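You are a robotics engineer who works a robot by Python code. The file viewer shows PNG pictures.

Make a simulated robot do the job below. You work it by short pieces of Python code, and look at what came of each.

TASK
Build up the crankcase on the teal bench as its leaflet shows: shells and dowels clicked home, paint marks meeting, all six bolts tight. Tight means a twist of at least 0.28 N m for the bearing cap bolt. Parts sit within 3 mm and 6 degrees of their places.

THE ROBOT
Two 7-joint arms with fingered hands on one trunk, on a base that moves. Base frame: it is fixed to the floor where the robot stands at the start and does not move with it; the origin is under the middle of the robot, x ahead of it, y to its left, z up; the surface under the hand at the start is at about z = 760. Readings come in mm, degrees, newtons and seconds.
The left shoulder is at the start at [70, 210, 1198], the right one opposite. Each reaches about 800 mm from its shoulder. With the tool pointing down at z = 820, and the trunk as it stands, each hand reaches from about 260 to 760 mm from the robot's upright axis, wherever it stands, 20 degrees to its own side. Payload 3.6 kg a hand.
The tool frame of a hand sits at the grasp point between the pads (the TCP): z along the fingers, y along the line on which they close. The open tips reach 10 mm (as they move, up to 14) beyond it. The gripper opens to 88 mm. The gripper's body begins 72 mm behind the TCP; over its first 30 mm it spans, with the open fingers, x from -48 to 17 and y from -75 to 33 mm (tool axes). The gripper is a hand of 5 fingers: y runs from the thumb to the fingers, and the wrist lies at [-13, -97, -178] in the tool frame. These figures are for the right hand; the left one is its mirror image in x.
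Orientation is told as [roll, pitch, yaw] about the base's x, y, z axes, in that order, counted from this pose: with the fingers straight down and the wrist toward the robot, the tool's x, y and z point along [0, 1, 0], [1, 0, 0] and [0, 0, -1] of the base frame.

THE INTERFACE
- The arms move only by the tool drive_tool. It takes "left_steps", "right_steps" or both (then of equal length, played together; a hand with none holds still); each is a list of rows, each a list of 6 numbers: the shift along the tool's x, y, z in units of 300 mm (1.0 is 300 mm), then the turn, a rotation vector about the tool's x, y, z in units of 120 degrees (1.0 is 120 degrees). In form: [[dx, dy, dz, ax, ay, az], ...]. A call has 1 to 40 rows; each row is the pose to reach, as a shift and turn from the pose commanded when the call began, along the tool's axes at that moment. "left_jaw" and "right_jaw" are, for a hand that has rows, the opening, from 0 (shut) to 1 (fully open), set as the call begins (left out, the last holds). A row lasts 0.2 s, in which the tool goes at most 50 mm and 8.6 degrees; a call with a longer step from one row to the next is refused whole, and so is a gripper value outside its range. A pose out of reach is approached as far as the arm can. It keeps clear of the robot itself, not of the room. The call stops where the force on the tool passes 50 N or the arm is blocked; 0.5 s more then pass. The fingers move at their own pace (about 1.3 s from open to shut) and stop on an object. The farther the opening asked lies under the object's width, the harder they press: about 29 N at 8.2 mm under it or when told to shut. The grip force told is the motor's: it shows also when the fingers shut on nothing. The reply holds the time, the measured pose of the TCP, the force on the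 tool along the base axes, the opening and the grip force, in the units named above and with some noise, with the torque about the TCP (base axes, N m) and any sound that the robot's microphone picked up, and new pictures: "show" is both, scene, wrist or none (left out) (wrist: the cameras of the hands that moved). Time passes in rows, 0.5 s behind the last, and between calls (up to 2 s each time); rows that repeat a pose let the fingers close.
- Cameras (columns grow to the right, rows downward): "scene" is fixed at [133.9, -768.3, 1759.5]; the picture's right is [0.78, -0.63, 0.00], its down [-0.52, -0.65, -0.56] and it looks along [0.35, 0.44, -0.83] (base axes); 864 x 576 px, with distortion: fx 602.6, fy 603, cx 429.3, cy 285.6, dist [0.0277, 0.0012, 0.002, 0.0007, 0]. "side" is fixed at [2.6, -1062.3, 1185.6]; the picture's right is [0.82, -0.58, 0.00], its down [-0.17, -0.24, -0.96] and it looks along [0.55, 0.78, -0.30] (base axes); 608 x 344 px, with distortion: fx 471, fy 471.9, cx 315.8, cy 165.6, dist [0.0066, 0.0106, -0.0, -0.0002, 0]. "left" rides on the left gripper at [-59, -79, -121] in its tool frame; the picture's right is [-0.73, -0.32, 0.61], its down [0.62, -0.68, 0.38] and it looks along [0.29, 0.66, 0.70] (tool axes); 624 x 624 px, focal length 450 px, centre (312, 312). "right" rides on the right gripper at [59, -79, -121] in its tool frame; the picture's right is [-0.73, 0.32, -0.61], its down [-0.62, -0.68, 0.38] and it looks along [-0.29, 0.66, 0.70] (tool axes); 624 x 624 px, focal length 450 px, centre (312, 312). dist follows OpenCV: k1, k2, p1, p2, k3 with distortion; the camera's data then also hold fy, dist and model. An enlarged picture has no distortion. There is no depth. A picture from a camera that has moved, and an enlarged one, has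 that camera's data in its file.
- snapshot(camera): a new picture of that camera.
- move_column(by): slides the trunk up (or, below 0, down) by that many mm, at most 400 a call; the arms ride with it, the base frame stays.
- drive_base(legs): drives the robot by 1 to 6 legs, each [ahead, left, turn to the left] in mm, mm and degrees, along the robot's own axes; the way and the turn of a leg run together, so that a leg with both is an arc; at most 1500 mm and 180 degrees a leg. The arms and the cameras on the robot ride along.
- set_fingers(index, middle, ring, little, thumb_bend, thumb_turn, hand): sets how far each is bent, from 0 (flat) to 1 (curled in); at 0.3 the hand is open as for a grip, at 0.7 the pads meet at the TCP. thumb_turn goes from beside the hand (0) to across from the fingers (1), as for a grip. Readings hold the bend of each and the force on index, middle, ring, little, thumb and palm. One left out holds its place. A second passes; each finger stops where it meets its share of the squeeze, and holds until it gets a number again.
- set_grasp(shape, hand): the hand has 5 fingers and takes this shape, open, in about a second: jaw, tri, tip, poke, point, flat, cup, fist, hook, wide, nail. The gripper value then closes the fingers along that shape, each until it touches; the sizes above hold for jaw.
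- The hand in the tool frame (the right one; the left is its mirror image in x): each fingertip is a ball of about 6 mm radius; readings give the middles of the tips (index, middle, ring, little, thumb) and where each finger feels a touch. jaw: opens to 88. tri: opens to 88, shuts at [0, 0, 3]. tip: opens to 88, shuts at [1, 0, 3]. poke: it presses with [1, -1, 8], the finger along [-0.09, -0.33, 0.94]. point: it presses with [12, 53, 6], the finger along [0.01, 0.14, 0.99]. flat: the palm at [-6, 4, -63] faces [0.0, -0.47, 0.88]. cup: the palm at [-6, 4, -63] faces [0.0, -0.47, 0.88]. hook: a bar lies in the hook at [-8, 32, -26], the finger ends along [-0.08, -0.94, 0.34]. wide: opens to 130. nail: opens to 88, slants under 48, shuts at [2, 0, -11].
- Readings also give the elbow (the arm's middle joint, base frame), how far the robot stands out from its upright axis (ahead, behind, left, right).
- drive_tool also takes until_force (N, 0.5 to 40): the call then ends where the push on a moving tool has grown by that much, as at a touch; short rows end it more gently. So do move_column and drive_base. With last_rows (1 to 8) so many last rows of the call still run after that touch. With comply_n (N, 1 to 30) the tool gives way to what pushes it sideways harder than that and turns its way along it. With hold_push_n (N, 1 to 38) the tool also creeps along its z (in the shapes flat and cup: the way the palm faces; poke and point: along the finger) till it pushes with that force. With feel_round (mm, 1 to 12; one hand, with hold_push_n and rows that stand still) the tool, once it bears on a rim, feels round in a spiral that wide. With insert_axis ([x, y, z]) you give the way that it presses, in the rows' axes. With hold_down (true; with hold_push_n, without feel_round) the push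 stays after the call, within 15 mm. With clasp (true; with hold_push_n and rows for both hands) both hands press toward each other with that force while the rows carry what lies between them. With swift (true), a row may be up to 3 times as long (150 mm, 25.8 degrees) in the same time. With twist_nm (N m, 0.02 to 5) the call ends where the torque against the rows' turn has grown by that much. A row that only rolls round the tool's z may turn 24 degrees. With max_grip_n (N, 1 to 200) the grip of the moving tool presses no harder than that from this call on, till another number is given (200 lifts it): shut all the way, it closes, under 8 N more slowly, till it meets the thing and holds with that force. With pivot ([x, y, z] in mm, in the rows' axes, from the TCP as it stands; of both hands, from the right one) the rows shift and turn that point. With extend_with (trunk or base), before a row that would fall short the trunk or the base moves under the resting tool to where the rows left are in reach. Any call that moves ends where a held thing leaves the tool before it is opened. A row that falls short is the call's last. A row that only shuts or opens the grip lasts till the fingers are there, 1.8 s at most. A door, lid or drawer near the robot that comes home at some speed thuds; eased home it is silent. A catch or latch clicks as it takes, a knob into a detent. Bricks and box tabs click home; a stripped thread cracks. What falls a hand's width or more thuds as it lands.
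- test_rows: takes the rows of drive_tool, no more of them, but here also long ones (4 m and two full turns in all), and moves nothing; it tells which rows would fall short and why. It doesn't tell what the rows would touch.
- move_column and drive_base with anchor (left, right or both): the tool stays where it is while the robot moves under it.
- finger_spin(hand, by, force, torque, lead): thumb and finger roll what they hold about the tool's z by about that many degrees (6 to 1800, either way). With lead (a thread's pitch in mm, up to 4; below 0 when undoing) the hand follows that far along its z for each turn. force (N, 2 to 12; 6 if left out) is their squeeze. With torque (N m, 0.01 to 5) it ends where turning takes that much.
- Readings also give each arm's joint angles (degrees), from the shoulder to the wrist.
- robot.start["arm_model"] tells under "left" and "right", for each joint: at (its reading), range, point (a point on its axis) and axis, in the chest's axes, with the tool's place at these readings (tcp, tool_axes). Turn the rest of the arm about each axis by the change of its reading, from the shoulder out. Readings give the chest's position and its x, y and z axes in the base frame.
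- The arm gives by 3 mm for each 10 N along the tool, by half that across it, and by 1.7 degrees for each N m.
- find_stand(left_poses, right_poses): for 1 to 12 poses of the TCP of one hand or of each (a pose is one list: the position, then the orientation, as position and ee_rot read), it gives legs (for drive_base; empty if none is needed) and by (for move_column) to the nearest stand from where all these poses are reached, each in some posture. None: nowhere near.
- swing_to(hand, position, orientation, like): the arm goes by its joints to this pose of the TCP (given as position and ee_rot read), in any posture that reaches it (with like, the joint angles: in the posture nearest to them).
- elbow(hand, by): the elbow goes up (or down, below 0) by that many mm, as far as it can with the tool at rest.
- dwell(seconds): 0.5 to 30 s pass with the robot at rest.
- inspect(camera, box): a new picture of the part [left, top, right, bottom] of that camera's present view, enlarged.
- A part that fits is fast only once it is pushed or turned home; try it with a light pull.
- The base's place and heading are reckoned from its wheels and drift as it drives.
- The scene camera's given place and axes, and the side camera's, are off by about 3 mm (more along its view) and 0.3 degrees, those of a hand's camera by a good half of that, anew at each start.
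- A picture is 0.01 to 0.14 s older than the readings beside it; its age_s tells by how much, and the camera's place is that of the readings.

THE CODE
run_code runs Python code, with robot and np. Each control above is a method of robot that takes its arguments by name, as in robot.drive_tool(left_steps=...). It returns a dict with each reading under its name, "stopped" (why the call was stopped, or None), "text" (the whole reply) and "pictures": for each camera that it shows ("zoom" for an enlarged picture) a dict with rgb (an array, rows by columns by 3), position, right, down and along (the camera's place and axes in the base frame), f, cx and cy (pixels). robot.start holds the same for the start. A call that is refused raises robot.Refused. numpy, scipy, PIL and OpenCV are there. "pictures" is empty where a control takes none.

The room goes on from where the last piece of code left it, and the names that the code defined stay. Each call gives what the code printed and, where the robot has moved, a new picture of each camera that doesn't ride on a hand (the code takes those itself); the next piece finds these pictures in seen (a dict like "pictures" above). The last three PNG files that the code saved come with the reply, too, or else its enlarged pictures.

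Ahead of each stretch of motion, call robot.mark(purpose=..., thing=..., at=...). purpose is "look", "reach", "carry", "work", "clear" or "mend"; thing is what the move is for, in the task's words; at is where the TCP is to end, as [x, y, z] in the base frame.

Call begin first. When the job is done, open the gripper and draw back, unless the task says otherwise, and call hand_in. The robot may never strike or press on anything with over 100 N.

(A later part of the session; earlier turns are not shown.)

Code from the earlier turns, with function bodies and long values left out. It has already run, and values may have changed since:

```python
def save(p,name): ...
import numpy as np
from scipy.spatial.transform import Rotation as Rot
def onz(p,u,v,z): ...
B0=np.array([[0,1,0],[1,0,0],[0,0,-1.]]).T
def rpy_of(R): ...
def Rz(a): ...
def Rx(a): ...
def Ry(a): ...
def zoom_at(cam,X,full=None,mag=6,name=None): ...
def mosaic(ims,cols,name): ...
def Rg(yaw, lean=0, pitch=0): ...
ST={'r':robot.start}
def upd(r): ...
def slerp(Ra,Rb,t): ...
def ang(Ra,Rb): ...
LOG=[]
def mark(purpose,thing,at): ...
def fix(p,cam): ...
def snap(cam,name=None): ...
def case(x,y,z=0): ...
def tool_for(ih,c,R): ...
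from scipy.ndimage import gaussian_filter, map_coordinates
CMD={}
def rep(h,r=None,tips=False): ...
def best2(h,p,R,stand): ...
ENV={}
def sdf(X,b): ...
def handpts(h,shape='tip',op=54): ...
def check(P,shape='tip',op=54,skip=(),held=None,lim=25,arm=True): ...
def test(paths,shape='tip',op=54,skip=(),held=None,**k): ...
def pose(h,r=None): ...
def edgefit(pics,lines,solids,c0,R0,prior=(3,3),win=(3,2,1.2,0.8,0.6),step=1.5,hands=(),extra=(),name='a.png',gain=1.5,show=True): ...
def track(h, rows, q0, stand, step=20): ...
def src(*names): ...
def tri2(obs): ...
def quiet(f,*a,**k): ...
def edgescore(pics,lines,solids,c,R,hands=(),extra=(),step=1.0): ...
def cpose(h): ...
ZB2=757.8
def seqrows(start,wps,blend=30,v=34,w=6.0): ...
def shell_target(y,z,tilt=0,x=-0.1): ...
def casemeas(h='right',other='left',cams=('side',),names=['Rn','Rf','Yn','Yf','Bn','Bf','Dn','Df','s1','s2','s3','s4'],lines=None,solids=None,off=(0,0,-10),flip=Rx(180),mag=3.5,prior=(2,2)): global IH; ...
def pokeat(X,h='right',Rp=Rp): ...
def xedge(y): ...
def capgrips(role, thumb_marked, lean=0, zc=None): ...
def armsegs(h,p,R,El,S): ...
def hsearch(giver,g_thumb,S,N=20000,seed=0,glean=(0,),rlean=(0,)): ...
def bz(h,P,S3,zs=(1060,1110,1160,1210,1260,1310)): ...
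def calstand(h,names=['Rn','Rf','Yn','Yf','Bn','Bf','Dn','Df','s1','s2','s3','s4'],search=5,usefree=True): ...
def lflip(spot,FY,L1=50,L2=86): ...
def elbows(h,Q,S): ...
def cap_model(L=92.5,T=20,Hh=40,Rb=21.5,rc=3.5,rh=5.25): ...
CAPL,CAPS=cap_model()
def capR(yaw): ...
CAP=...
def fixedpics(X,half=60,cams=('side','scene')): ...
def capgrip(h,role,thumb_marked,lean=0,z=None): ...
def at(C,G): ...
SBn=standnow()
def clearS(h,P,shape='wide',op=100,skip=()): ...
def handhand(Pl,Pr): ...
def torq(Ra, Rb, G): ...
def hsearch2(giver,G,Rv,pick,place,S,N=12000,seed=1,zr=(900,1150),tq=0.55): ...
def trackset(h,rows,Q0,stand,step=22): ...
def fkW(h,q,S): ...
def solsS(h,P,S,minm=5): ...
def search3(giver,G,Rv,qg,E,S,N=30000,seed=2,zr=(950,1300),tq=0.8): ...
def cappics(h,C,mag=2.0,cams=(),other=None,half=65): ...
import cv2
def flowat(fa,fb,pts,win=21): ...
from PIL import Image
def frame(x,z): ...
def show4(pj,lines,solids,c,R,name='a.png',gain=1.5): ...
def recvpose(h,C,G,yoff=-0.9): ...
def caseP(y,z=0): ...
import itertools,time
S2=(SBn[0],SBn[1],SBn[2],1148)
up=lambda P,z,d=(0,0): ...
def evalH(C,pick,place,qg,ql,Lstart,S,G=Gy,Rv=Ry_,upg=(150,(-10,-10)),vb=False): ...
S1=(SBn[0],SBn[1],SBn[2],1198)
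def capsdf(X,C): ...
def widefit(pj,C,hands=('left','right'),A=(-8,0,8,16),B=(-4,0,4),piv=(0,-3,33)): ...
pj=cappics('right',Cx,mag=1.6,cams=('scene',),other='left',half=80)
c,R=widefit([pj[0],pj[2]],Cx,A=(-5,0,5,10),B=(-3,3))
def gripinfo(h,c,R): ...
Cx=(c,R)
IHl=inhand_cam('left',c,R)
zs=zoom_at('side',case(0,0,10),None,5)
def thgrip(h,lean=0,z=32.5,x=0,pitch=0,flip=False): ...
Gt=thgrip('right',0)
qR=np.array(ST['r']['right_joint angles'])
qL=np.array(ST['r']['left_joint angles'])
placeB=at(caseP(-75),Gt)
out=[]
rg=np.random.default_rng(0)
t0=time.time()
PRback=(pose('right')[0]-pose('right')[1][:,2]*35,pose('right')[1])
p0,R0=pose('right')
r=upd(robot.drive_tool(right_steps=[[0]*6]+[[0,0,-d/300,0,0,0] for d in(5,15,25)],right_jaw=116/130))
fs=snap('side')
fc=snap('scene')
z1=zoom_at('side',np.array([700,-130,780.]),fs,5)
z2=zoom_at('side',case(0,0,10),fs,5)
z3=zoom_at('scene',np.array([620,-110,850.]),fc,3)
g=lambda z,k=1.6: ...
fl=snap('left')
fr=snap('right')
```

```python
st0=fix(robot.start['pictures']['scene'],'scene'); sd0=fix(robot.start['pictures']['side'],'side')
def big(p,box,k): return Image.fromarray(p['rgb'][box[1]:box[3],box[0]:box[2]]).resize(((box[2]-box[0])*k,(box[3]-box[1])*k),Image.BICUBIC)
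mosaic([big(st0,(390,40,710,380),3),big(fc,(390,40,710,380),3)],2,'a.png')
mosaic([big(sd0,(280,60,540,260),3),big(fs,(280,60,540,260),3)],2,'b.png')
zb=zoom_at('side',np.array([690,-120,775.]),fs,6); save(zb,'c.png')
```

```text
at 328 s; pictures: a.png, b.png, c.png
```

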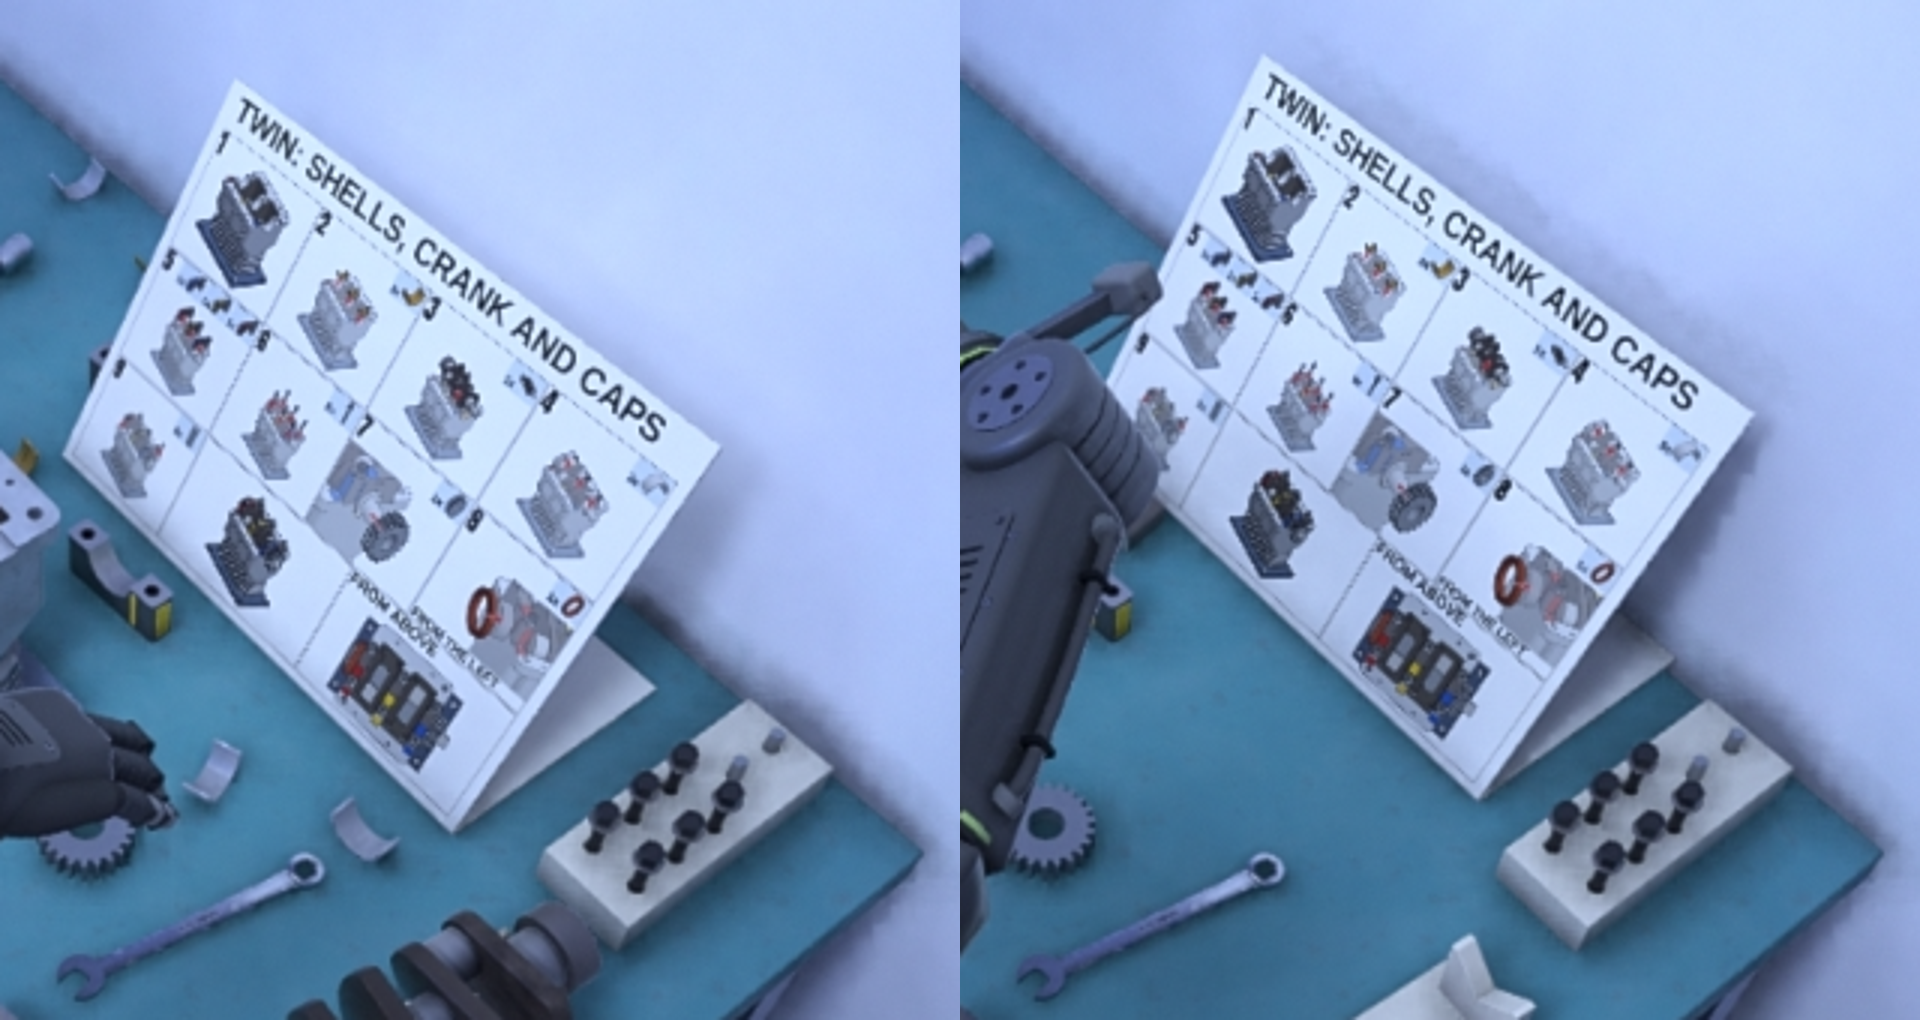

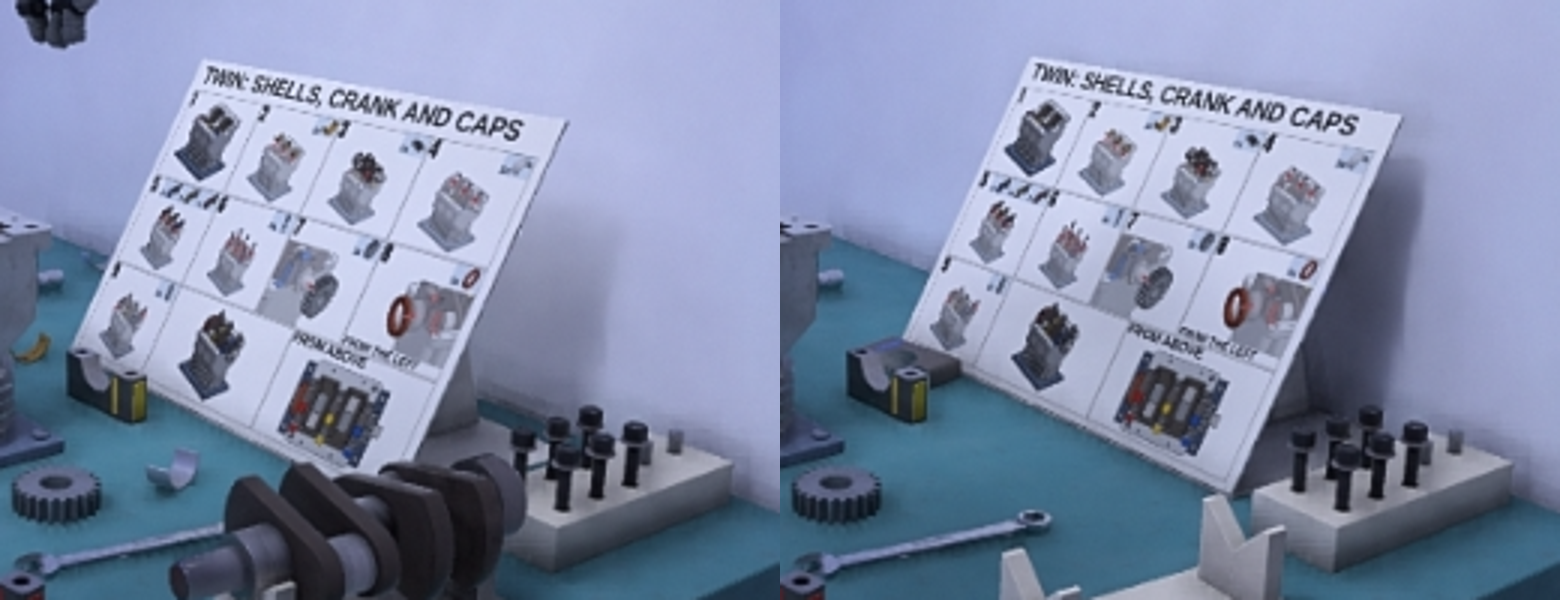

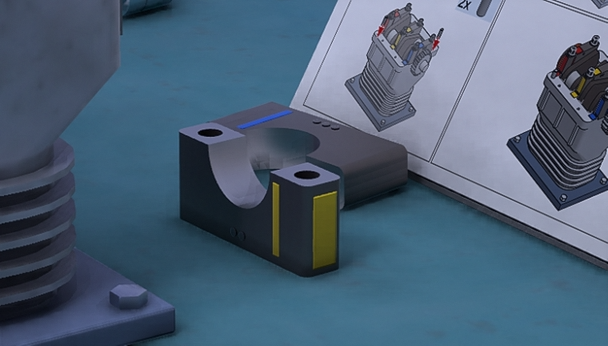

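```python
sc=lambda u,v,o=0:(390+(u-o)/3-0.33,40+v/3-0.33); sdp=lambda u,v,o=0:(280+(u-o)/3-0.33,60+v/3-0.33)
LF0={'tl':tri2([(st0,*sc(237,79)),(sd0,*sdp(203,59))]),'tr':tri2([(st0,*sc(721,446)),(sd0,*sdp(568,121))]),'br':(onz(st0,*sc(453,832),ZB2+2),0),'bl':(onz(st0,*sc(63,455),ZB2+2),0),'foot':(onz(st0,*sc(656,688),ZB2+2),0)}
LF1={'tl':tri2([(fc,*sc(1262,55,960)),(fs,*sdp(1032,56,780))]),'tr':tri2([(fc,*sc(1754,412,960)),(fs,*sdp(1400,115,780))]),'br':(onz(fc,*sc(1479,798,960),ZB2+2),0),'foot':(onz(fc,*sc(1674,660,960),ZB2+2),0)}
for k in LF0: print(k,LF0[k],LF1.get(k),None if k not in LF1 else LF1[k][0]-LF0[k][0])
# blue on its side: marked end +y, top toward +x
best=[]
zsc=zoom_at('scene',np.array([700,-130,775.]),fc,6)
for yaw in(-20,-10,0,10,20):
  for x in(685,700,715):
    for y in(-110,-95,-80):
        R0=Rz(yaw)@frame((0,-1,0),(1,0,0)); c0=np.array([x,y,ZB2+10.5])
        c2,R2=quiet(edgefit,[zb],CAPL,CAPS,c0,R0,prior=(10,10,0.2,0.1,0.1,8),win=(6,4,2,1,0.6),extra=[(CAP['yellow'][0],CAP['yellow'][1],CAPS)],show=False)
        best.append((edgescore([zb],CAPL,CAPS,c2,R2,(),[(CAP['yellow'][0],CAP['yellow'][1],CAPS)]),c2,R2))
best.sort(key=lambda t:-t[0]); print([(round(float(t[0]),2),t[1].round(1)) for t in best[:5]])
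CB=edgefit([zb,zsc],CAPL,CAPS,*best[0][1:],prior=(3,3,0.2,0.1,0.1,3),win=(1,0.6),extra=[(CAP['yellow'][0],CAP['yellow'][1],CAPS)],name='a.png'); print(CB[1].round(2))
CY=edgefit([zb,zsc],CAPL,CAPS,*CAP['yellow'],prior=(3,3,0.2,0.1,0.1,3),win=(3,2,1,0.6),name='b.png')
```

```text
tl (array([ 848.89,  -13.76, 1025.57]), [0.4, 0.4]) (array([ 900.71,  -22.12, 1025.6 ]), [0.8, 0.8]) [51.81 -8.36  0.03]
tr (array([ 843.9 , -431.39, 1023.81]), [0.4, 0.4]) (array([ 893.98, -439.51, 1024.86]), [0.8, 0.8]) [50.08 -8.12  1.05]
br (array([ 695.35, -427.58,  759.8 ]), 0) (array([ 747.82, -436.08,  759.8 ]), 0) [52.46 -8.5   0.  ]
bl (array([702.76,  -5.69, 759.8 ]), 0) None None
foot (array([ 885.97, -432.19,  759.8 ]), 0) (array([ 935.42, -441.11,  759.8 ]), 0) [49.45 -8.92  0.  ]
[(0.91, array([696.2, -84.9, 768.3])), (0.91, array([696.2, -84.9, 768.3])), (0.91, array([696.2, -84.9, 768.3])), (0.75, array([696. , -86.6, 768.3])), (0.67, array([697.1, -92.1, 768.3]))]
edgefit [695.98 -85.28 768.4 ] [-88.64   0.08 -82.05] d [-0.2  -0.37  0.12  0.01 -0.   -0.07] n [163, 86] med 0.09
[[ 0.14  0.02  0.99]
 [-0.99  0.    0.14]
 [-0.   -1.    0.02]]
edgefit [ 649.4  -139.97  798.3 ] [179.9   -0.06  92.14] d [ 0.27  0.39 -0.21 -0.02 -0.14 -0.01] n [291, 115] med 0.07
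at 328 s; pictures: a.png, b.png
```

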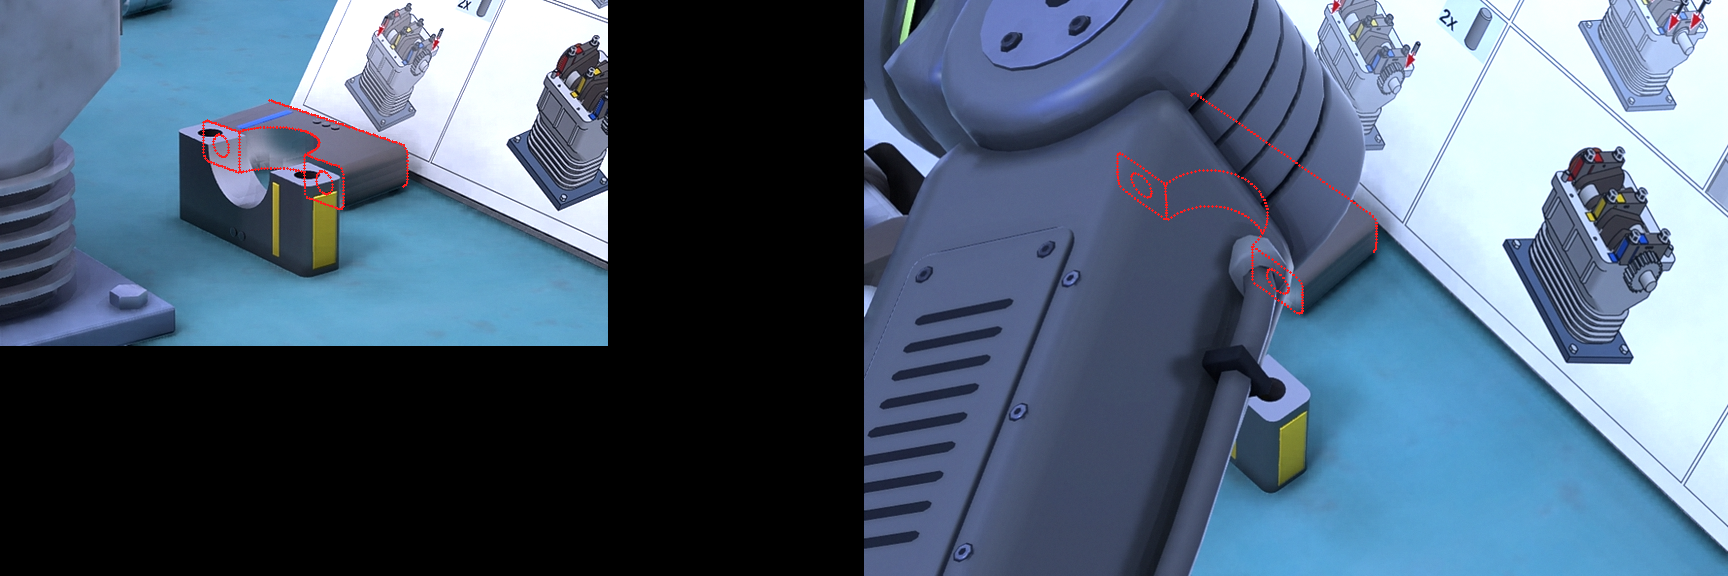

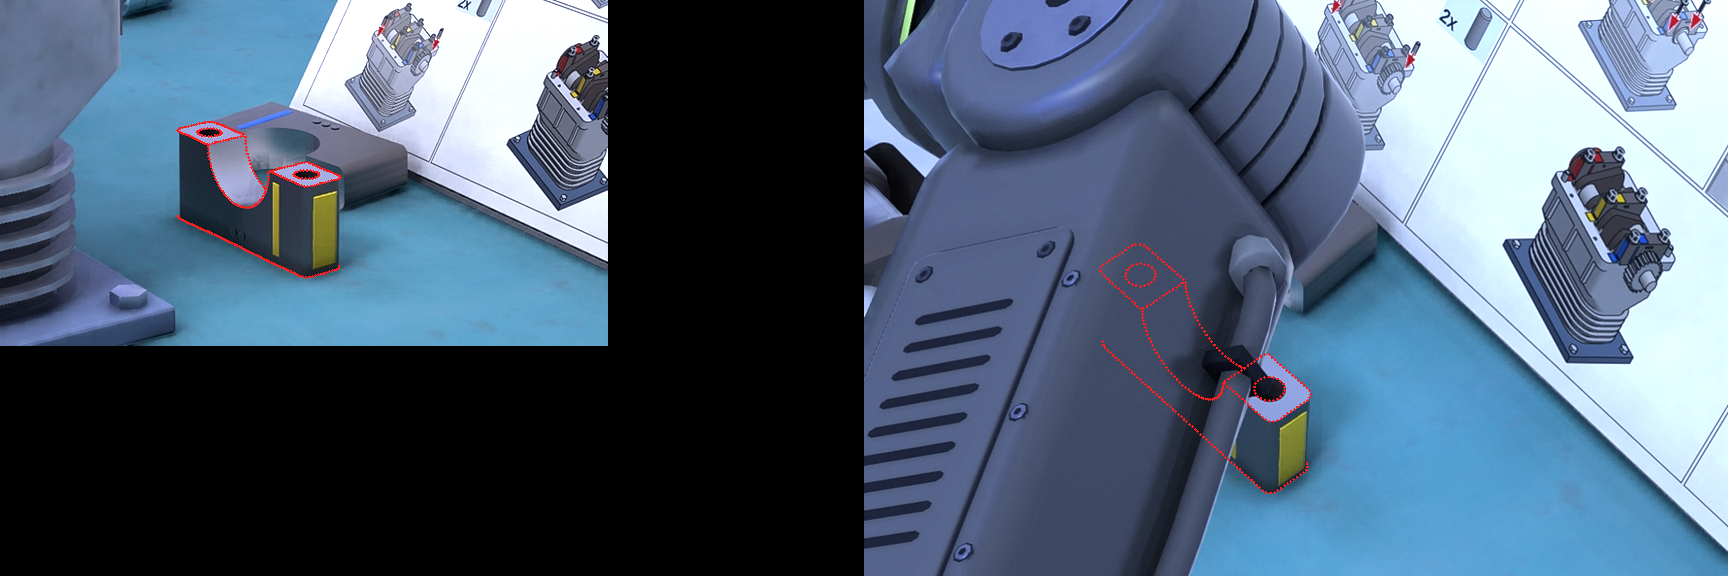

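```python
a_=cv2.cvtColor(zs['rgb'],cv2.COLOR_RGB2GRAY).astype(float); b_=cv2.cvtColor(z2['rgb'],cv2.COLOR_RGB2GRAY).astype(float); b_*=a_.mean()/b_.mean()
Image.fromarray(np.clip(128+(gaussian_filter(a_,1)-gaussian_filter(b_,1))*5,0,255).astype(np.uint8)).save('a.png')
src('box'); 
CAP['blue']=CB; CAP['yellow']=CY
LEAF0=ENV['leaflet']; ENV['leaflet']=(LEAF0[0]+np.array([51.,-8.4,0]),LEAF0[1],LEAF0[2])
ENV['blucap']=(CB[0]+CB[1]@[0,0,20.2],CB[1],np.array([46.3,10.5,20.2]))
def standC(px,py,psi):
    m=Rz(psi)@np.array([0,-1.,0]); R=frame((0,0,-1),m); return np.array([px,py,ZB2+46.3])-m*20.2,R
def g1(al,x=-28,z=22):
    R=Rz(90)@B0@Ry(-(180-al)); return np.array([x,0,z])-R@np.array([0,0,5.]),R
def g1b(al,x=0,y=-2):
    zt=np.array([np.sin(np.radians(al)),np.cos(np.radians(al)),0]); yt=np.array([0,0,1.]); R=np.c_[np.cross(yt,zt),yt,zt]; return np.array([x,y,31.2])-R@np.array([0,0,5.]),R
def evalP(h,P,S,skip=(),shape='tri',op=40):
    b=best2(h,*P,S)
    if b[0]<0: return b[0],-99,-99
    c=clearS(h,P,shape,op,skip=tuple(skip)+('bench',))[0]; A=armsegs(h,*P,b[3],S)[4:9]
    return b[0],c,min(float((sdf(A,bx)-np.array([65,55,48,48,48])).min()) for k,bx in ENV.items() if k not in skip)
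for zc in(1050,1100,1150,1200):
    S=(SBn[0],SBn[1],SBn[2],zc); print(zc)
    for nm,G,sk in(('yellow',g1,'yelcap'),('red',g1,'redcap'),('blue',g1b,'blucap')):
        print('  ',nm,[(al,np.round(evalP('right',at(CAP[nm],G(al)),S,(sk,) if nm!='blue' else (sk,'yelcap'))).tolist()) for al in(15,30,45,60)])
    print('   place',[(yy,np.round(evalP('right',at(caseP(yy),thgrip('right',-18,33.5)),S,('crankin','sh','kflange','nose'))).tolist()) for yy in(-75,0,75)])
```

```text
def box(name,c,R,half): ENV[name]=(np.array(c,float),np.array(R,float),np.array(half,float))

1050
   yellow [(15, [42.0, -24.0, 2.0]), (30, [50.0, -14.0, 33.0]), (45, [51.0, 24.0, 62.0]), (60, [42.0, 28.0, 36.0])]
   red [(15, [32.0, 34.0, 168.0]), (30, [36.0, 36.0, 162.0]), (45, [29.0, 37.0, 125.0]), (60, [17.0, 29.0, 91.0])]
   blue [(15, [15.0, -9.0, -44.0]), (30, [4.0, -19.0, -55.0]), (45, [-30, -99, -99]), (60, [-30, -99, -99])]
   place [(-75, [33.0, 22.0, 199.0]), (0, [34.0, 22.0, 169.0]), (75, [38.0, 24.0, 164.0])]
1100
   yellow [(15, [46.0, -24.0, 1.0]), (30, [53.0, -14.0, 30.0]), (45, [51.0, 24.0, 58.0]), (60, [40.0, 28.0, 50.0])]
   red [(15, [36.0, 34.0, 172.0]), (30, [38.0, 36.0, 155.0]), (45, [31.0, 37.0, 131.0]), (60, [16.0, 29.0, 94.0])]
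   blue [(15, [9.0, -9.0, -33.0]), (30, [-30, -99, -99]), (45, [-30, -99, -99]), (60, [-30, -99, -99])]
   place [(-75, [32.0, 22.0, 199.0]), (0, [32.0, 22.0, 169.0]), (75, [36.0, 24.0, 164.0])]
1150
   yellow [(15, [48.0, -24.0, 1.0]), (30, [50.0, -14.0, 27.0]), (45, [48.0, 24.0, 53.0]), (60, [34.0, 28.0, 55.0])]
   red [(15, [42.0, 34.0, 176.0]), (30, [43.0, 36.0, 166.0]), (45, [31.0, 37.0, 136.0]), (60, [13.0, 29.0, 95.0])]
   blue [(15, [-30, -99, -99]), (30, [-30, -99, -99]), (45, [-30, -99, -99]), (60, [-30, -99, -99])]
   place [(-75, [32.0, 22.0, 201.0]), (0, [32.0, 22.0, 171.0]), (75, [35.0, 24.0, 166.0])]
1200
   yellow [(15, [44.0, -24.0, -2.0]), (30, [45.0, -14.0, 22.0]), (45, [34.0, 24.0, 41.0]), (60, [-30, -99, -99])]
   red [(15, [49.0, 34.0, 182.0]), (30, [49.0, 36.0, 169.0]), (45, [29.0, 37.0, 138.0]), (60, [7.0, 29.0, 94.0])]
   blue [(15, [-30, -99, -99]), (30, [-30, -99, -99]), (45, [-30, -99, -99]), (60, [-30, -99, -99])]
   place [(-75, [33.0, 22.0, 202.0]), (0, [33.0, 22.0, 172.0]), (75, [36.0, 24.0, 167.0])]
at 328 s; pictures: a.png
```

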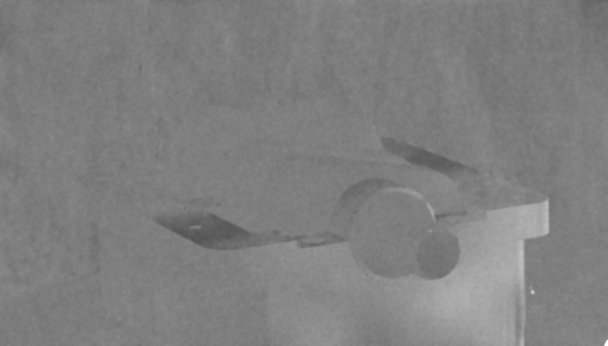

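```python
for zc in(1050,1100,1150):
    S=(SBn[0],SBn[1],SBn[2],zc); print(zc,'blue left',[(al,np.round(evalP('left',at(CAP['blue'],g1b(al)),S,('blucap','yelcap'))).tolist()) for al in(20,30,40,50,60)])
SK=('redcap','yelcap','blucap'); res=[]; t0=time.time()
for bx,zc in((35,1100),(35,1150),(35,1200)):
  S=(bx,SBn[1],SBn[2],zc)
  for px in range(360,701,30):
    for py in range(-450,-239,30):
      if min(float(sdf(np.array([[px,py,ZB2+6.]]),ENV[k])[0]) for k in ENV if k not in SK+('bench',))<32: continue
      for psi in(-45,-30,-15,0,15,30):
        C=standC(px,py,psi); e2=evalP('right',at(C,thgrip('right',-18,33.5)),S,SK)
        if e2[0]<8 or min(e2[1:])<8: continue
        f=lambda e:min(e[0],e[1],e[2])
        e1=max((f(evalP('right',at(C,g1(al)),S,SK)),al) for al in(45,55))
        eb=max((f(evalP('left',at(C,g1b(al)),S,SK)),al) for al in(30,40,50))
        res.append((min(f(e2),e1[0]),S[0],zc,px,py,psi,np.round(e2).tolist(),np.round(e1).tolist(),np.round(eb).tolist()))
print(time.time()-t0,len(res))
for t in sorted(res,key=lambda t:-t[0])[:14]: print(t)
print()
for t in sorted(res,key=lambda t:-min(t[8][0],min(t[6])))[:14]: print(t)
```

```text
1050 blue left [(20, [36.0, -18.0, -8.0]), (30, [43.0, -18.0, 13.0]), (40, [49.0, -9.0, 34.0]), (50, [51.0, -9.0, 48.0]), (60, [52.0, -9.0, 45.0])]
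1100 blue left [(20, [37.0, -18.0, -9.0]), (30, [43.0, -18.0, 11.0]), (40, [46.0, -9.0, 30.0]), (50, [48.0, -9.0, 44.0]), (60, [48.0, -9.0, 51.0])]
1150 blue left [(20, [34.0, -18.0, -12.0]), (30, [39.0, -18.0, 8.0]), (40, [42.0, -9.0, 26.0]), (50, [43.0, -9.0, 39.0]), (60, [42.0, -9.0, 51.0])]
5.536929607391357 373
(np.float64(15.927495262896912), 35, 1200, 360, -450, -15, [19.0, 81.0, 145.0], [16.0, 45.0], [-99, 50])
(14.977555901436318, 35, 1100, 690, -300, -15, [26.0, 15.0, 33.0], [16.0, 55.0], [-68.0, 30.0])
(np.float64(14.841623045535172), 35, 1200, 390, -450, -15, [19.0, 53.0, 124.0], [15.0, 45.0], [-99, 50])
(np.float64(14.522740646188822), 35, 1200, 360, -390, 0, [15.0, 50.0, 117.0], [15.0, 45.0], [-99, 50])
(np.float64(14.520159884580039), 35, 1200, 390, -390, 0, [15.0, 39.0, 100.0], [19.0, 45.0], [-99, 50])
(np.float64(14.298146052959027), 35, 1200, 420, -450, -15, [19.0, 23.0, 105.0], [14.0, 45.0], [-99, 50])
(np.float64(14.026020509250316), 35, 1200, 360, -300, 0, [33.0, 30.0, 120.0], [14.0, 45.0], [11.0, 50.0])
(np.float64(13.895821458817096), 35, 1200, 390, -330, 0, [27.0, 15.0, 103.0], [14.0, 45.0], [6.0, 50.0])
(np.float64(13.705114307281178), 35, 1200, 360, -420, -15, [26.0, 79.0, 148.0], [14.0, 45.0], [-99, 50])
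(np.float64(13.704572995123783), 35, 1200, 360, -360, 0, [22.0, 39.0, 119.0], [14.0, 45.0], [-99, 50])
(13.56786982774183, 35, 1200, 420, -270, 15, [21.0, 14.0, 84.0], [16.0, 45.0], [12.0, 50.0])
(np.float64(13.53795311056831), 35, 1200, 360, -330, 0, [28.0, 32.0, 120.0], [14.0, 45.0], [5.0, 50.0])
(13.464559535261053, 35, 1200, 660, -300, -30, [40.0, 13.0, 61.0], [14.0, 55.0], [-99, 50])
(12.999274024490617, 35, 1100, 690, -270, -15, [37.0, 14.0, 50.0], [13.0, 55.0], [-50.0, 40.0])

(-99, 35, 1200, 360, -240, -30, [35.0, 74.0, 180.0], [-99, 55], [35.0, 30.0])
(-99, 35, 1200, 390, -240, -30, [38.0, 51.0, 155.0], [-99, 55], [35.0, 30.0])
(-99, 35, 1200, 360, -270, -45, [32.0, 73.0, 201.0], [-99, 55], [33.0, 30.0])
(-99, 35, 1150, 390, -270, -30, [30.0, 38.0, 151.0], [-99, 55], [31.0, 30.0])
(-99, 35, 1200, 360, -240, -45, [30.0, 80.0, 203.0], [-99, 55], [39.0, 30.0])
(-99, 35, 1200, 390, -270, -30, [41.0, 38.0, 156.0], [-99, 55], [30.0, 30.0])
(-99, 35, 1200, 360, -270, -30, [38.0, 66.0, 179.0], [-99, 55], [29.0, 30.0])
(-99, 35, 1200, 360, -240, -15, [43.0, 61.0, 152.0], [-99, 55], [29.0, 30.0])
(-99, 35, 1200, 390, -240, -15, [46.0, 36.0, 129.0], [-99, 55], [29.0, 30.0])
(-99, 35, 1150, 360, -270, -30, [28.0, 66.0, 174.0], [-99, 55], [30.0, 30.0])
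(-99, 35, 1200, 360, -300, -45, [34.0, 61.0, 199.0], [-99, 55], [28.0, 30.0])
(-15.929501587512384, 35, 1150, 390, -240, -30, [27.0, 51.0, 152.0], [-16.0, 55.0], [36.0, 30.0])
(-99, 35, 1150, 390, -240, -15, [35.0, 36.0, 122.0], [-99, 55], [27.0, 30.0])
(-99, 35, 1100, 390, -300, -30, [25.0, 33.0, 152.0], [-99, 55], [25.0, 30.0])
at 328 s; pictures: none, as the robot has not moved
```

```python
mark('reach','red bearing cap',at(CAP['red'],g1(45))[0])
upd(robot.set_grasp(shape='tri',hand='right')); upd(robot.set_grasp(shape='tri',hand='left')); CMD.clear(); rep('right',tips=True); rep('left',tips=True)
S1=(SBn[0],SBn[1],SBn[2],1198)
for al in(30,40,50):
    P=at(CAP['blue'],g1b(al)); print(al,best2('left',*P,S1)[0]); check({'left':[P]},'tri',36,skip=('blucap','yelcap'),arm=False,lim=30)
```

```text
t=329.4 right p=[ 484.88 -162.88 1157.45] rpy=[143.94  75.02  53.23] F=[-0.2  0.   0. ] T=[ 0.01  0.   -0.03] w=83.5 g=0.0 ff=[0.0, 0.0, 0.1, 0.0, 0.0, 0.0] q=[91.2, 59.9, -88.7, 104.7, 148.8, -54.8, 102.1] cz=1197.3
  tips [[6.7, 50.1, 1.0], [-6.5, 50.9, 3.1], [-21.0, -5.9, -46.2], [-30.7, -7.0, -52.0], [0.1, -50.7, 0.7]] bend [0.31, 0.3, 0.95, 0.96, 0.19, 0.97]
t=329.4 left p=[ 460.2  -117.36 1164.18] rpy=[  57.23  -69.48 -110.5 ] F=[ 0.8 -0.2  0.8] T=[ 0.01 -0.06 -0.01] w=87.7 g=0.1 ff=[0.1, 0.0, 0.0, 0.0, 0.0, 0.0] q=[44.5, 40.5, -62.2, 135.5, -44.2, -27.0, 76.5] cz=1197.3
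  tips [[-6.8, 49.5, 1.7], [7.3, 48.4, 4.7], [20.6, -5.7, -41.7], [31.1, -8.6, -47.4], [0.2, -49.9, 0.7]] bend [0.3, 0.3, 0.92, 0.92, 0.33, 0.97]
30 32.696536017667626
left hand clearance {'bench': (4.4, 0, (7, 24, 3)), 'flange': (-18.1, 0, (13, -97, -178)), 'body': (-6.1, 0, (13, -97, -178)), 'leaflet': (-6.2, 0, (7, 24, 3)), 'crankin': (23.6, 0, (13, -97, -178))} 
   arm (min,max over elbow, row) {} 
   margins []
40 35.08025416849395
left hand clearance {'bench': (3.2, 0, (7, 24, 3)), 'flange': (-1.9, 0, (13, -97, -178)), 'body': (4.4, 0, (13, -97, -178)), 'leaflet': (-6.9, 0, (7, 24, 3))} 
   arm (min,max over elbow, row) {} 
   margins []
50 34.49759175956825
left hand clearance {'bench': (0.6, 0, (38, 0, -33)), 'flange': (23.3, 0, (13, -97, -178)), 'body': (18.9, 0, (13, -97, -178)), 'leaflet': (-7.5, 0, (7, 24, 3))} 
   arm (min,max over elbow, row) {} 
   margins []
at 329 s; pictures: scene, side
```

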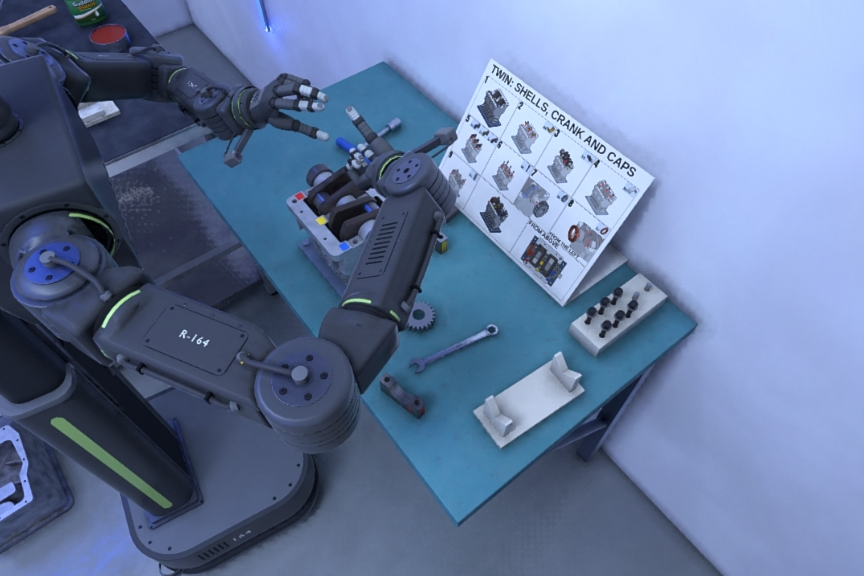

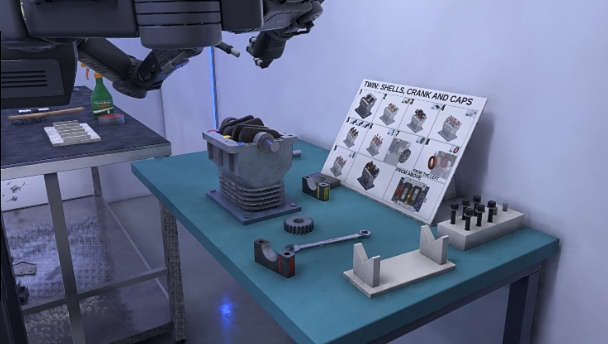

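```python
lf=LF1['tl'][0],LF1['tr'][0],LF1['br'][0]; eu=(lf[0]-lf[1]); ev=(lf[1]-lf[2]); eu/=np.linalg.norm(eu); ev-=eu*(ev@eu); Lv=np.linalg.norm(ev); ev/=Lv
ENV['leaflet']=((lf[0]+lf[1])/2-ev*Lv/2,np.c_[eu,ev,np.cross(eu,ev)],np.array([211,Lv/2+2,2.]))
def gcap(lam,x,z):
    R=Rz(90)@B0@Ry(lam); return np.array([x,0,z])-R@np.array([0,0,5.]),R
EDGE=np.array([46.3,0,40.3])
def tipup(C0,C1,G,lift=14):
    # cap poses: turn about the far lower edge, then over to the spot
    e0=C0[0]+C0[1]@EDGE; e1=C1[0]+C1[1]@EDGE; out=[]
    dpsi=np.degrees(np.arctan2(C1[1][1,1],C1[1][0,1])-np.arctan2(C0[1][1,1],C0[1][0,1]))
    for th,u,hh in((20,0,1),(40,0,3),(60,0.2,lift*0.7),(80,0.7,lift),(90,1,lift*0.6),(90,1,4)):
        R=Rz(dpsi*u)@C0[1]@Ry(th); e=e0+(e1-e0)*u+[0,0,hh]; out.append((e-R@EDGE,R))
    return out
def regrip(al,be,x0=2,z0=33.5): return [gcap(-(180-al),-28,22),gcap(-(180-al)+22,-38,23),gcap(-90,-42,28),gcap(-55,-26,37),gcap(-be-6,-6,37),gcap(-be,x0,z0)]
def fullseq(C0,C1,yy,al,be,S,q0,start,vb=False,skip=()):
    G1=g1(al); G2=gcap(-be,2,33.5); P1=at(C0,G1); pre=(P1[0]-P1[1][:,2]*45+[0,0,10],P1[1]); Cs=tipup(C0,C1,G1)
    pl=at(caseP(yy),G2); P2=at(C1,G2)
    mid=(np.array([P2[0][0]+15,P2[0][1]+10,965.]),slerp(P2[1],pl[1],0.45)); hi=up(pl,62,(-10,-25 if yy<0 else -60))
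    segs=[seqrows(start,[pre,P1],blend=30),seqrows(P1,[at(C,G1) for C in Cs],blend=10),seqrows(at(C1,G1),[at(C1,G) for G in regrip(al,be)[1:]],blend=10),seqrows(P2,[up(P2,50),mid,hi,up(pl,42),pl],blend=30)]
    vs=[]; q=q0
    for i,sg in enumerate(segs):
        v,Q=track('right',sg,q,S); vs.append(round(float(v)))
        if Q is None: break
        q=Q[-1]
        if vb: print('seg',i,len(sg),Q[::4].round().tolist(),q.round()); check({'right':sg},'tri',44,skip=tuple(skip)+('blucap',),arm=False,lim=25)
    return vs,segs
Rt=CAP['red'][1]@Ry(90); print('x after tipping',Rt[:,0],Rt[:,2])
qR=np.array(ST['r']['right_joint angles'])
for px,py,psi in((420,-270,15),(410,-290,10),(410,-300,5),(420,-300,10),(400,-300,10),(410,-280,15),(410,-290,20)):
    for al in(45,50):
        C1=standC(px,py,psi); vs,segs=fullseq(CAP['red'],C1,75,al,18,S1,qR,pose('right'))
        print(px,py,psi,al,vs,[clearS('right',P,'tri',44,skip=SK+('bench',)) for P in(segs[1][-1],segs[2][-1])])
```

```text
x after tipping [-0. -0.  1.] [-0.21  0.98  0.  ]
420 -270 15 45 [19, -50] [(63.81729911605771, 'gear'), (11.582666089364306, 'spanner')]
420 -270 15 50 [14, -99] [(64.3666772859824, 'gear'), (11.582666089364306, 'spanner')]
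410 -290 10 45 [19, -50] [(62.84857129913381, 'jaws'), (4.702498167032104, 'jaws')]
410 -290 10 50 [14, -99] [(63.324540757797166, 'jaws'), (4.702498167032104, 'jaws')]
410 -300 5 45 [19, -50] [(60.443524719460214, 'jaws'), (4.702498167032104, 'jaws')]
410 -300 5 50 [14, -99] [(60.98794620946413, 'jaws'), (4.702498167032104, 'jaws')]
420 -300 10 45 [19, -50] [(61.08985537922145, 'jaws'), (4.702498167032104, 'jaws')]
420 -300 10 50 [14, -99] [(61.60931228669118, 'jaws'), (4.702498167032104, 'jaws')]
400 -300 10 45 [19, -50] [(60.62012643071584, 'jaws'), (4.702498167032104, 'jaws')]
400 -300 10 50 [14, -99] [(61.15664838126071, 'jaws'), (4.702498167032104, 'jaws')]
410 -280 15 45 [19, -50] [(67.72342518903322, 'jaws'), (5.932515600297675, 'jaws')]
410 -280 15 50 [14, -99] [(68.1246190726678, 'jaws'), (5.932515600297675, 'jaws')]
410 -290 20 45 [19, -99] [(65.36956468100698, 'jaws'), (4.702498167032104, 'jaws')]
410 -290 20 50 [14, -99] [(65.80834235185407, 'jaws'), (4.702498167032104, 'jaws')]
at 329 s; pictures: none, as the robot has not moved
```

```python
def tipup(C0,C1,G,lift=14):
    e0=C0[0]+C0[1]@EDGE; e1=C1[0]+C1[1]@EDGE; out=[]
    dpsi=np.degrees(np.arctan2(C1[1][1,1],C1[1][0,1])-np.arctan2(C0[1][1,1],C0[1][0,1]))
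    for th,u,hh in((20,0,1),(40,0,3),(60,0.2,lift*0.7),(80,0.7,lift),(90,1,lift*0.6),(90,1,4)):
        R=Rz(dpsi*u)@C0[1]@Ry(-th); e=e0+(e1-e0)*u+[0,0,hh]; out.append((e-R@EDGE,R))
    return out
print(ang(tipup(CAP['red'],standC(410,-280,10),0)[-1][1],standC(410,-280,10)[1]))
for px,py,psi in((420,-270,15),(410,-270,10),(410,-260,10),(400,-270,10),(400,-280,5),(410,-280,15),(400,-260,15),(390,-280,10),(400,-270,20)):
    for al in(42,48):
        C1=standC(px,py,psi); vs,segs=fullseq(CAP['red'],C1,75,al,20,S1,qR,pose('right'))
        print(px,py,psi,al,vs,[(round(a),b) for a,b in [clearS('right',P,'tri',44,skip=SK+('bench',)) for P in(segs[1][-1],segs[2][-1])]])
```

```text
0.1853204209034856
420 -270 15 42 [19, 7, 1, 12] [(15, 'flange'), (14, 'jaws')]
420 -270 15 48 [17, 5, 1, 12] [(18, 'flange'), (14, 'jaws')]
410 -270 10 42 [19, 5, -1, 11] [(16, 'flange'), (12, 'jaws')]
410 -270 10 48 [17, 4, -1, 11] [(20, 'flange'), (12, 'jaws')]
410 -260 10 42 [19, 5, -2, 12] [(9, 'body'), (14, 'jaws')]
410 -260 10 48 [17, 4, -2, 12] [(14, 'body'), (14, 'jaws')]
400 -270 10 42 [19, 6, -1, 13] [(21, 'body'), (14, 'jaws')]
400 -270 10 48 [17, 4, -1, 13] [(26, 'body'), (14, 'jaws')]
400 -280 5 42 [19, 5, -3, 12] [(22, 'flange'), (7, 'jaws')]
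400 -280 5 48 [17, 3, -3, 12] [(26, 'flange'), (7, 'jaws')]
410 -280 15 42 [19, 7, 2, 12] [(29, 'flange'), (7, 'jaws')]
410 -280 15 48 [17, 6, 3, 12] [(33, 'flange'), (7, 'jaws')]
400 -260 15 42 [19, 7, 1, 11] [(14, 'body'), (14, 'jaws')]
400 -260 15 48 [17, 5, 1, 14] [(17, 'body'), (14, 'jaws')]
390 -280 10 42 [19, 6, 0, 11] [(34, 'body'), (9, 'jaws')]
390 -280 10 48 [17, 4, 0, 13] [(38, 'body'), (9, 'jaws')]
400 -270 20 42 [19, 9, 5, 12] [(25, 'body'), (14, 'jaws')]
400 -270 20 48 [17, 7, 5, 12] [(28, 'body'), (14, 'jaws')]
at 329 s; pictures: none, as the robot has not moved
```

```python
def quick(C0,C1,al,be,S,skip):
    G1=g1(al); Ps=[at(C,G1) for C in tipup(C0,C1,G1)[1:]]+[at(C1,G) for G in regrip(al,be)]
    E=np.array([evalP('right',P,S,skip,op=44) for P in Ps]); return E.min(0)
res=[]; t0=time.time()
for nm,skip in(('red',('redcap',)),('yellow',('redcap','yelcap'))):
  for zc in(1198,1260,1130):
    S=(SBn[0],SBn[1],SBn[2],zc)
    for px in list(range(385,461,25))+list(range(560,711,30)):
      for py in range(-470,-239,30):
        if nm=='red' and px>500: continue
        if min(float(sdf(np.array([[px,py,ZB2+6.]]),ENV[k])[0]) for k in ENV if k not in skip+('bench',))<30: continue
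        for psi in(-30,-20,-10,0,10,20,30):
            C1=standC(px,py,psi); e2=evalP('right',at(C1,gcap(-20,2,33.5)),S,skip,op=44)
            if e2[0]<10 or min(e2[1:])<8: continue
            for al in(45,55):
                e=quick(CAP[nm],C1,al,20,S,skip); res.append((min(e),nm,zc,px,py,psi,al,e.round().tolist()))
print(time.time()-t0)
for nm in('red','yellow'):
  for zc in(1198,1260,1130):
    for t in sorted([t for t in res if t[1]==nm and t[2]==zc],key=lambda t:-t[0])[:6]: print(t[1:])
```

```text
37.7792329788208
('red', 1198, 385, -410, 0, 55, [12.0, 48.0, 105.0])
('red', 1198, 385, -380, 0, 55, [12.0, 32.0, 107.0])
('red', 1198, 385, -410, 0, 45, [11.0, 48.0, 105.0])
('red', 1198, 385, -380, 0, 45, [11.0, 32.0, 107.0])
('red', 1198, 385, -440, -10, 55, [11.0, 53.0, 121.0])
('red', 1198, 410, -410, 0, 45, [11.0, 27.0, 94.0])
('red', 1260, 385, -350, 0, 55, [17.0, 24.0, 109.0])
('red', 1260, 385, -350, 0, 45, [16.0, 24.0, 109.0])
('red', 1260, 385, -380, -10, 55, [16.0, 36.0, 125.0])
('red', 1260, 385, -440, -20, 55, [16.0, 55.0, 139.0])
('red', 1260, 410, -440, -20, 55, [15.0, 38.0, 121.0])
('red', 1260, 385, -410, -10, 45, [15.0, 55.0, 122.0])
('red', 1130, 410, -470, -10, 55, [12.0, 26.0, 104.0])
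('red', 1130, 410, -440, 0, 55, [11.0, 19.0, 91.0])
('red', 1130, 385, -470, -20, 55, [10.0, 55.0, 140.0])
('red', 1130, 385, -470, -10, 55, [10.0, 51.0, 119.0])
('red', 1130, 410, -470, -20, 55, [9.0, 34.0, 123.0])
('red', 1130, 410, -440, -10, 55, [9.0, 29.0, 107.0])
('yellow', 1198, 620, -290, -30, 45, [4.0, -19.0, -6.0])
('yellow', 1198, 620, -260, -30, 45, [3.0, -19.0, -8.0])
('yellow', 1198, 650, -290, -20, 45, [10.0, -19.0, -7.0])
('yellow', 1198, 650, -260, -20, 45, [8.0, -19.0, -9.0])
('yellow', 1198, 385, -470, -30, 55, [4.0, -20.0, 27.0])
('yellow', 1198, 385, -470, -20, 55, [9.0, -20.0, 27.0])
('yellow', 1260, 385, -470, -30, 55, [9.0, -20.0, 31.0])
('yellow', 1260, 385, -470, -20, 55, [11.0, -20.0, 31.0])
('yellow', 1260, 385, -440, -30, 55, [7.0, -20.0, 31.0])
('yellow', 1260, 385, -440, -20, 55, [10.0, -20.0, 31.0])
('yellow', 1260, 385, -410, -10, 55, [11.0, -20.0, 31.0])
('yellow', 1260, 410, -470, -30, 55, [11.0, -20.0, 31.0])
('yellow', 1130, 620, -290, -30, 45, [2.0, -19.0, -6.0])
('yellow', 1130, 620, -260, -30, 45, [0.0, -19.0, -7.0])
('yellow', 1130, 650, -290, -30, 45, [3.0, -19.0, -0.0])
('yellow', 1130, 650, -290, -20, 45, [6.0, -19.0, -7.0])
('yellow', 1130, 650, -260, -30, 45, [2.0, -19.0, -2.0])
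('yellow', 1130, 650, -260, -20, 45, [6.0, -19.0, -8.0])
at 329 s; pictures: none, as the robot has not moved
```

```python
AL,BE=50,20
C1r=standC(398,-400,2); vs,segs=fullseq(CAP['red'],C1r,75,AL,BE,S1,qR,pose('right'),vb=True,skip=('redcap',)); print(vs)
Hh=handpts('right','tri',44); Hh=Hh[(Hh[:,2]>-100)]
print('hand-cap gap in regrip',[round(float((capsdf(p+Hh[:,:3]@Rr.T,C1r)-Hh[:,3]).min()),1) for p,Rr in segs[2]])
PLpark=(np.array([560,130,1010.]),Rg(-95,0))
G1=g1(AL); P1=at(CAP['red'],G1); pre=(P1[0]-P1[1][:,2]*45+[0,0,10],P1[1]); print(P1[0],rpy_of(P1[1]))
pl0=pose('left'); Lw=[(pl0[0]+np.array([10,90,-10.]),slerp(pl0[1],PLpark[1],0.25)),PLpark]
Pp=test({'right':[pre],'left':Lw},'tri',60,skip=('redcap',),v=36,w=7,blend=50)
print([round(handhand(a,b)) for a,b in zip(Pp['left'],Pp['right'])][:8])
```

```text
seg 0 20 [[81.0, 60.0, -77.0, 103.0, 142.0, -59.0, 103.0], [77.0, 68.0, -83.0, 101.0, 141.0, -60.0, 69.0], [59.0, 72.0, -72.0, 94.0, 138.0, -60.0, 36.0], [37.0, 72.0, -57.0, 82.0, 139.0, -61.0, -1.0], [32.0, 66.0, -58.0, 61.0, 149.0, -66.0, -44.0]] [ 22.  60. -49.  59. 145. -63. -51.]
right hand clearance {'bench': (5.3, 19, (-38, 0, -33))} 
   arm (min,max over elbow, row) {} 
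   margins []
seg 1 18 [[20.0, 62.0, -47.0, 63.0, 143.0, -60.0, -50.0], [-5.0, 67.0, -17.0, 94.0, 107.0, -44.0, -27.0], [-17.0, 66.0, -5.0, 117.0, 58.0, -44.0, 6.0], [-9.0, 65.0, -18.0, 129.0, 20.0, -60.0, 29.0], [-12.0, 25.0, -6.0, 127.0, -12.0, -73.0, -6.0]] [-12.  25.  -7. 126. -15. -72.  -5.]
right hand clearance {'bench': (9.5, 0, (-7, 28, 3))} 
   arm (min,max over elbow, row) {} 
   margins []
seg 2 21 [[-12.0, 8.0, 4.0, 125.0, -14.0, -68.0, -24.0], [-11.0, 45.0, -3.0, 124.0, 22.0, -69.0, 11.0], [-13.0, 51.0, 6.0, 114.0, 56.0, -59.0, 5.0], [-8.0, 43.0, 13.0, 96.0, 81.0, -67.0, -13.0], [-0.0, 47.0, 1.0, 73.0, 111.0, -69.0, -25.0], [14.0, 51.0, -29.0, 52.0, 145.0, -74.0, -39.0]] [ 14.  51. -29.  52. 145. -74. -39.]
right hand clearance {'bench': (13.5, 20, (-38, 0, -33))} 
   arm (min,max over elbow, row) {} 
   margins []
seg 3 26 [[15.0, 56.0, -37.0, 56.0, 153.0, -70.0, -41.0], [16.0, 66.0, -33.0, 72.0, 148.0, -69.0, -44.0], [27.0, 71.0, -38.0, 80.0, 143.0, -71.0, -53.0], [34.0, 71.0, -39.0, 97.0, 129.0, -65.0, -53.0], [54.0, 62.0, -55.0, 112.0, 108.0, -58.0, -42.0], [66.0, 41.0, -62.0, 116.0, 83.0, -65.0, -32.0], [70.0, 26.0, -76.0, 109.0, 71.0, -59.0, -26.0]] [ 69.  26. -77. 109.  70. -58. -26.]
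right hand clearance {'crankin': (-6.1, 25, (0, -28, 3)), 'kflange': (-0.2, 25, (7, 28, 3)), 'sh': (6.4, 25, (0, -28, 3)), 'flange': (23.9, 25, (0, -28, 3))} 
   arm (min,max over elbow, row) {} 
   margins []
[14, 7, 7, 9]
hand-cap gap in regrip [10.5, 10.5, 10.5, 10.5, 10.5, 10.5, 10.5, 10.5, 10.5, 10.5, 10.5, 10.5, 10.5, 10.5, 10.5, 10.5, 10.5, 10.5, 10.5, 10.5, 10.5]
[ 386.36 -427.12  779.19] [50.07 -0.17 12.04]
16 rows: ['every row is in reach']
right hand clearance {} 
   arm (min,max over elbow, row) {} 
   margins [29, 29, 27, 26, 26, 26, 25, 22, 22, 22, 21, 21, 24, 21, 18, 16]
left hand clearance {} 
   arm (min,max over elbow, row) {} 
   margins [7, 5, 4, 4, 6, 9, 12, 16, 20, 24, 28, 33, 33, 28, 25, 23]
[102, 135, 178, 219, 258, 295, 330, 365]
at 329 s; pictures: scene, side
```

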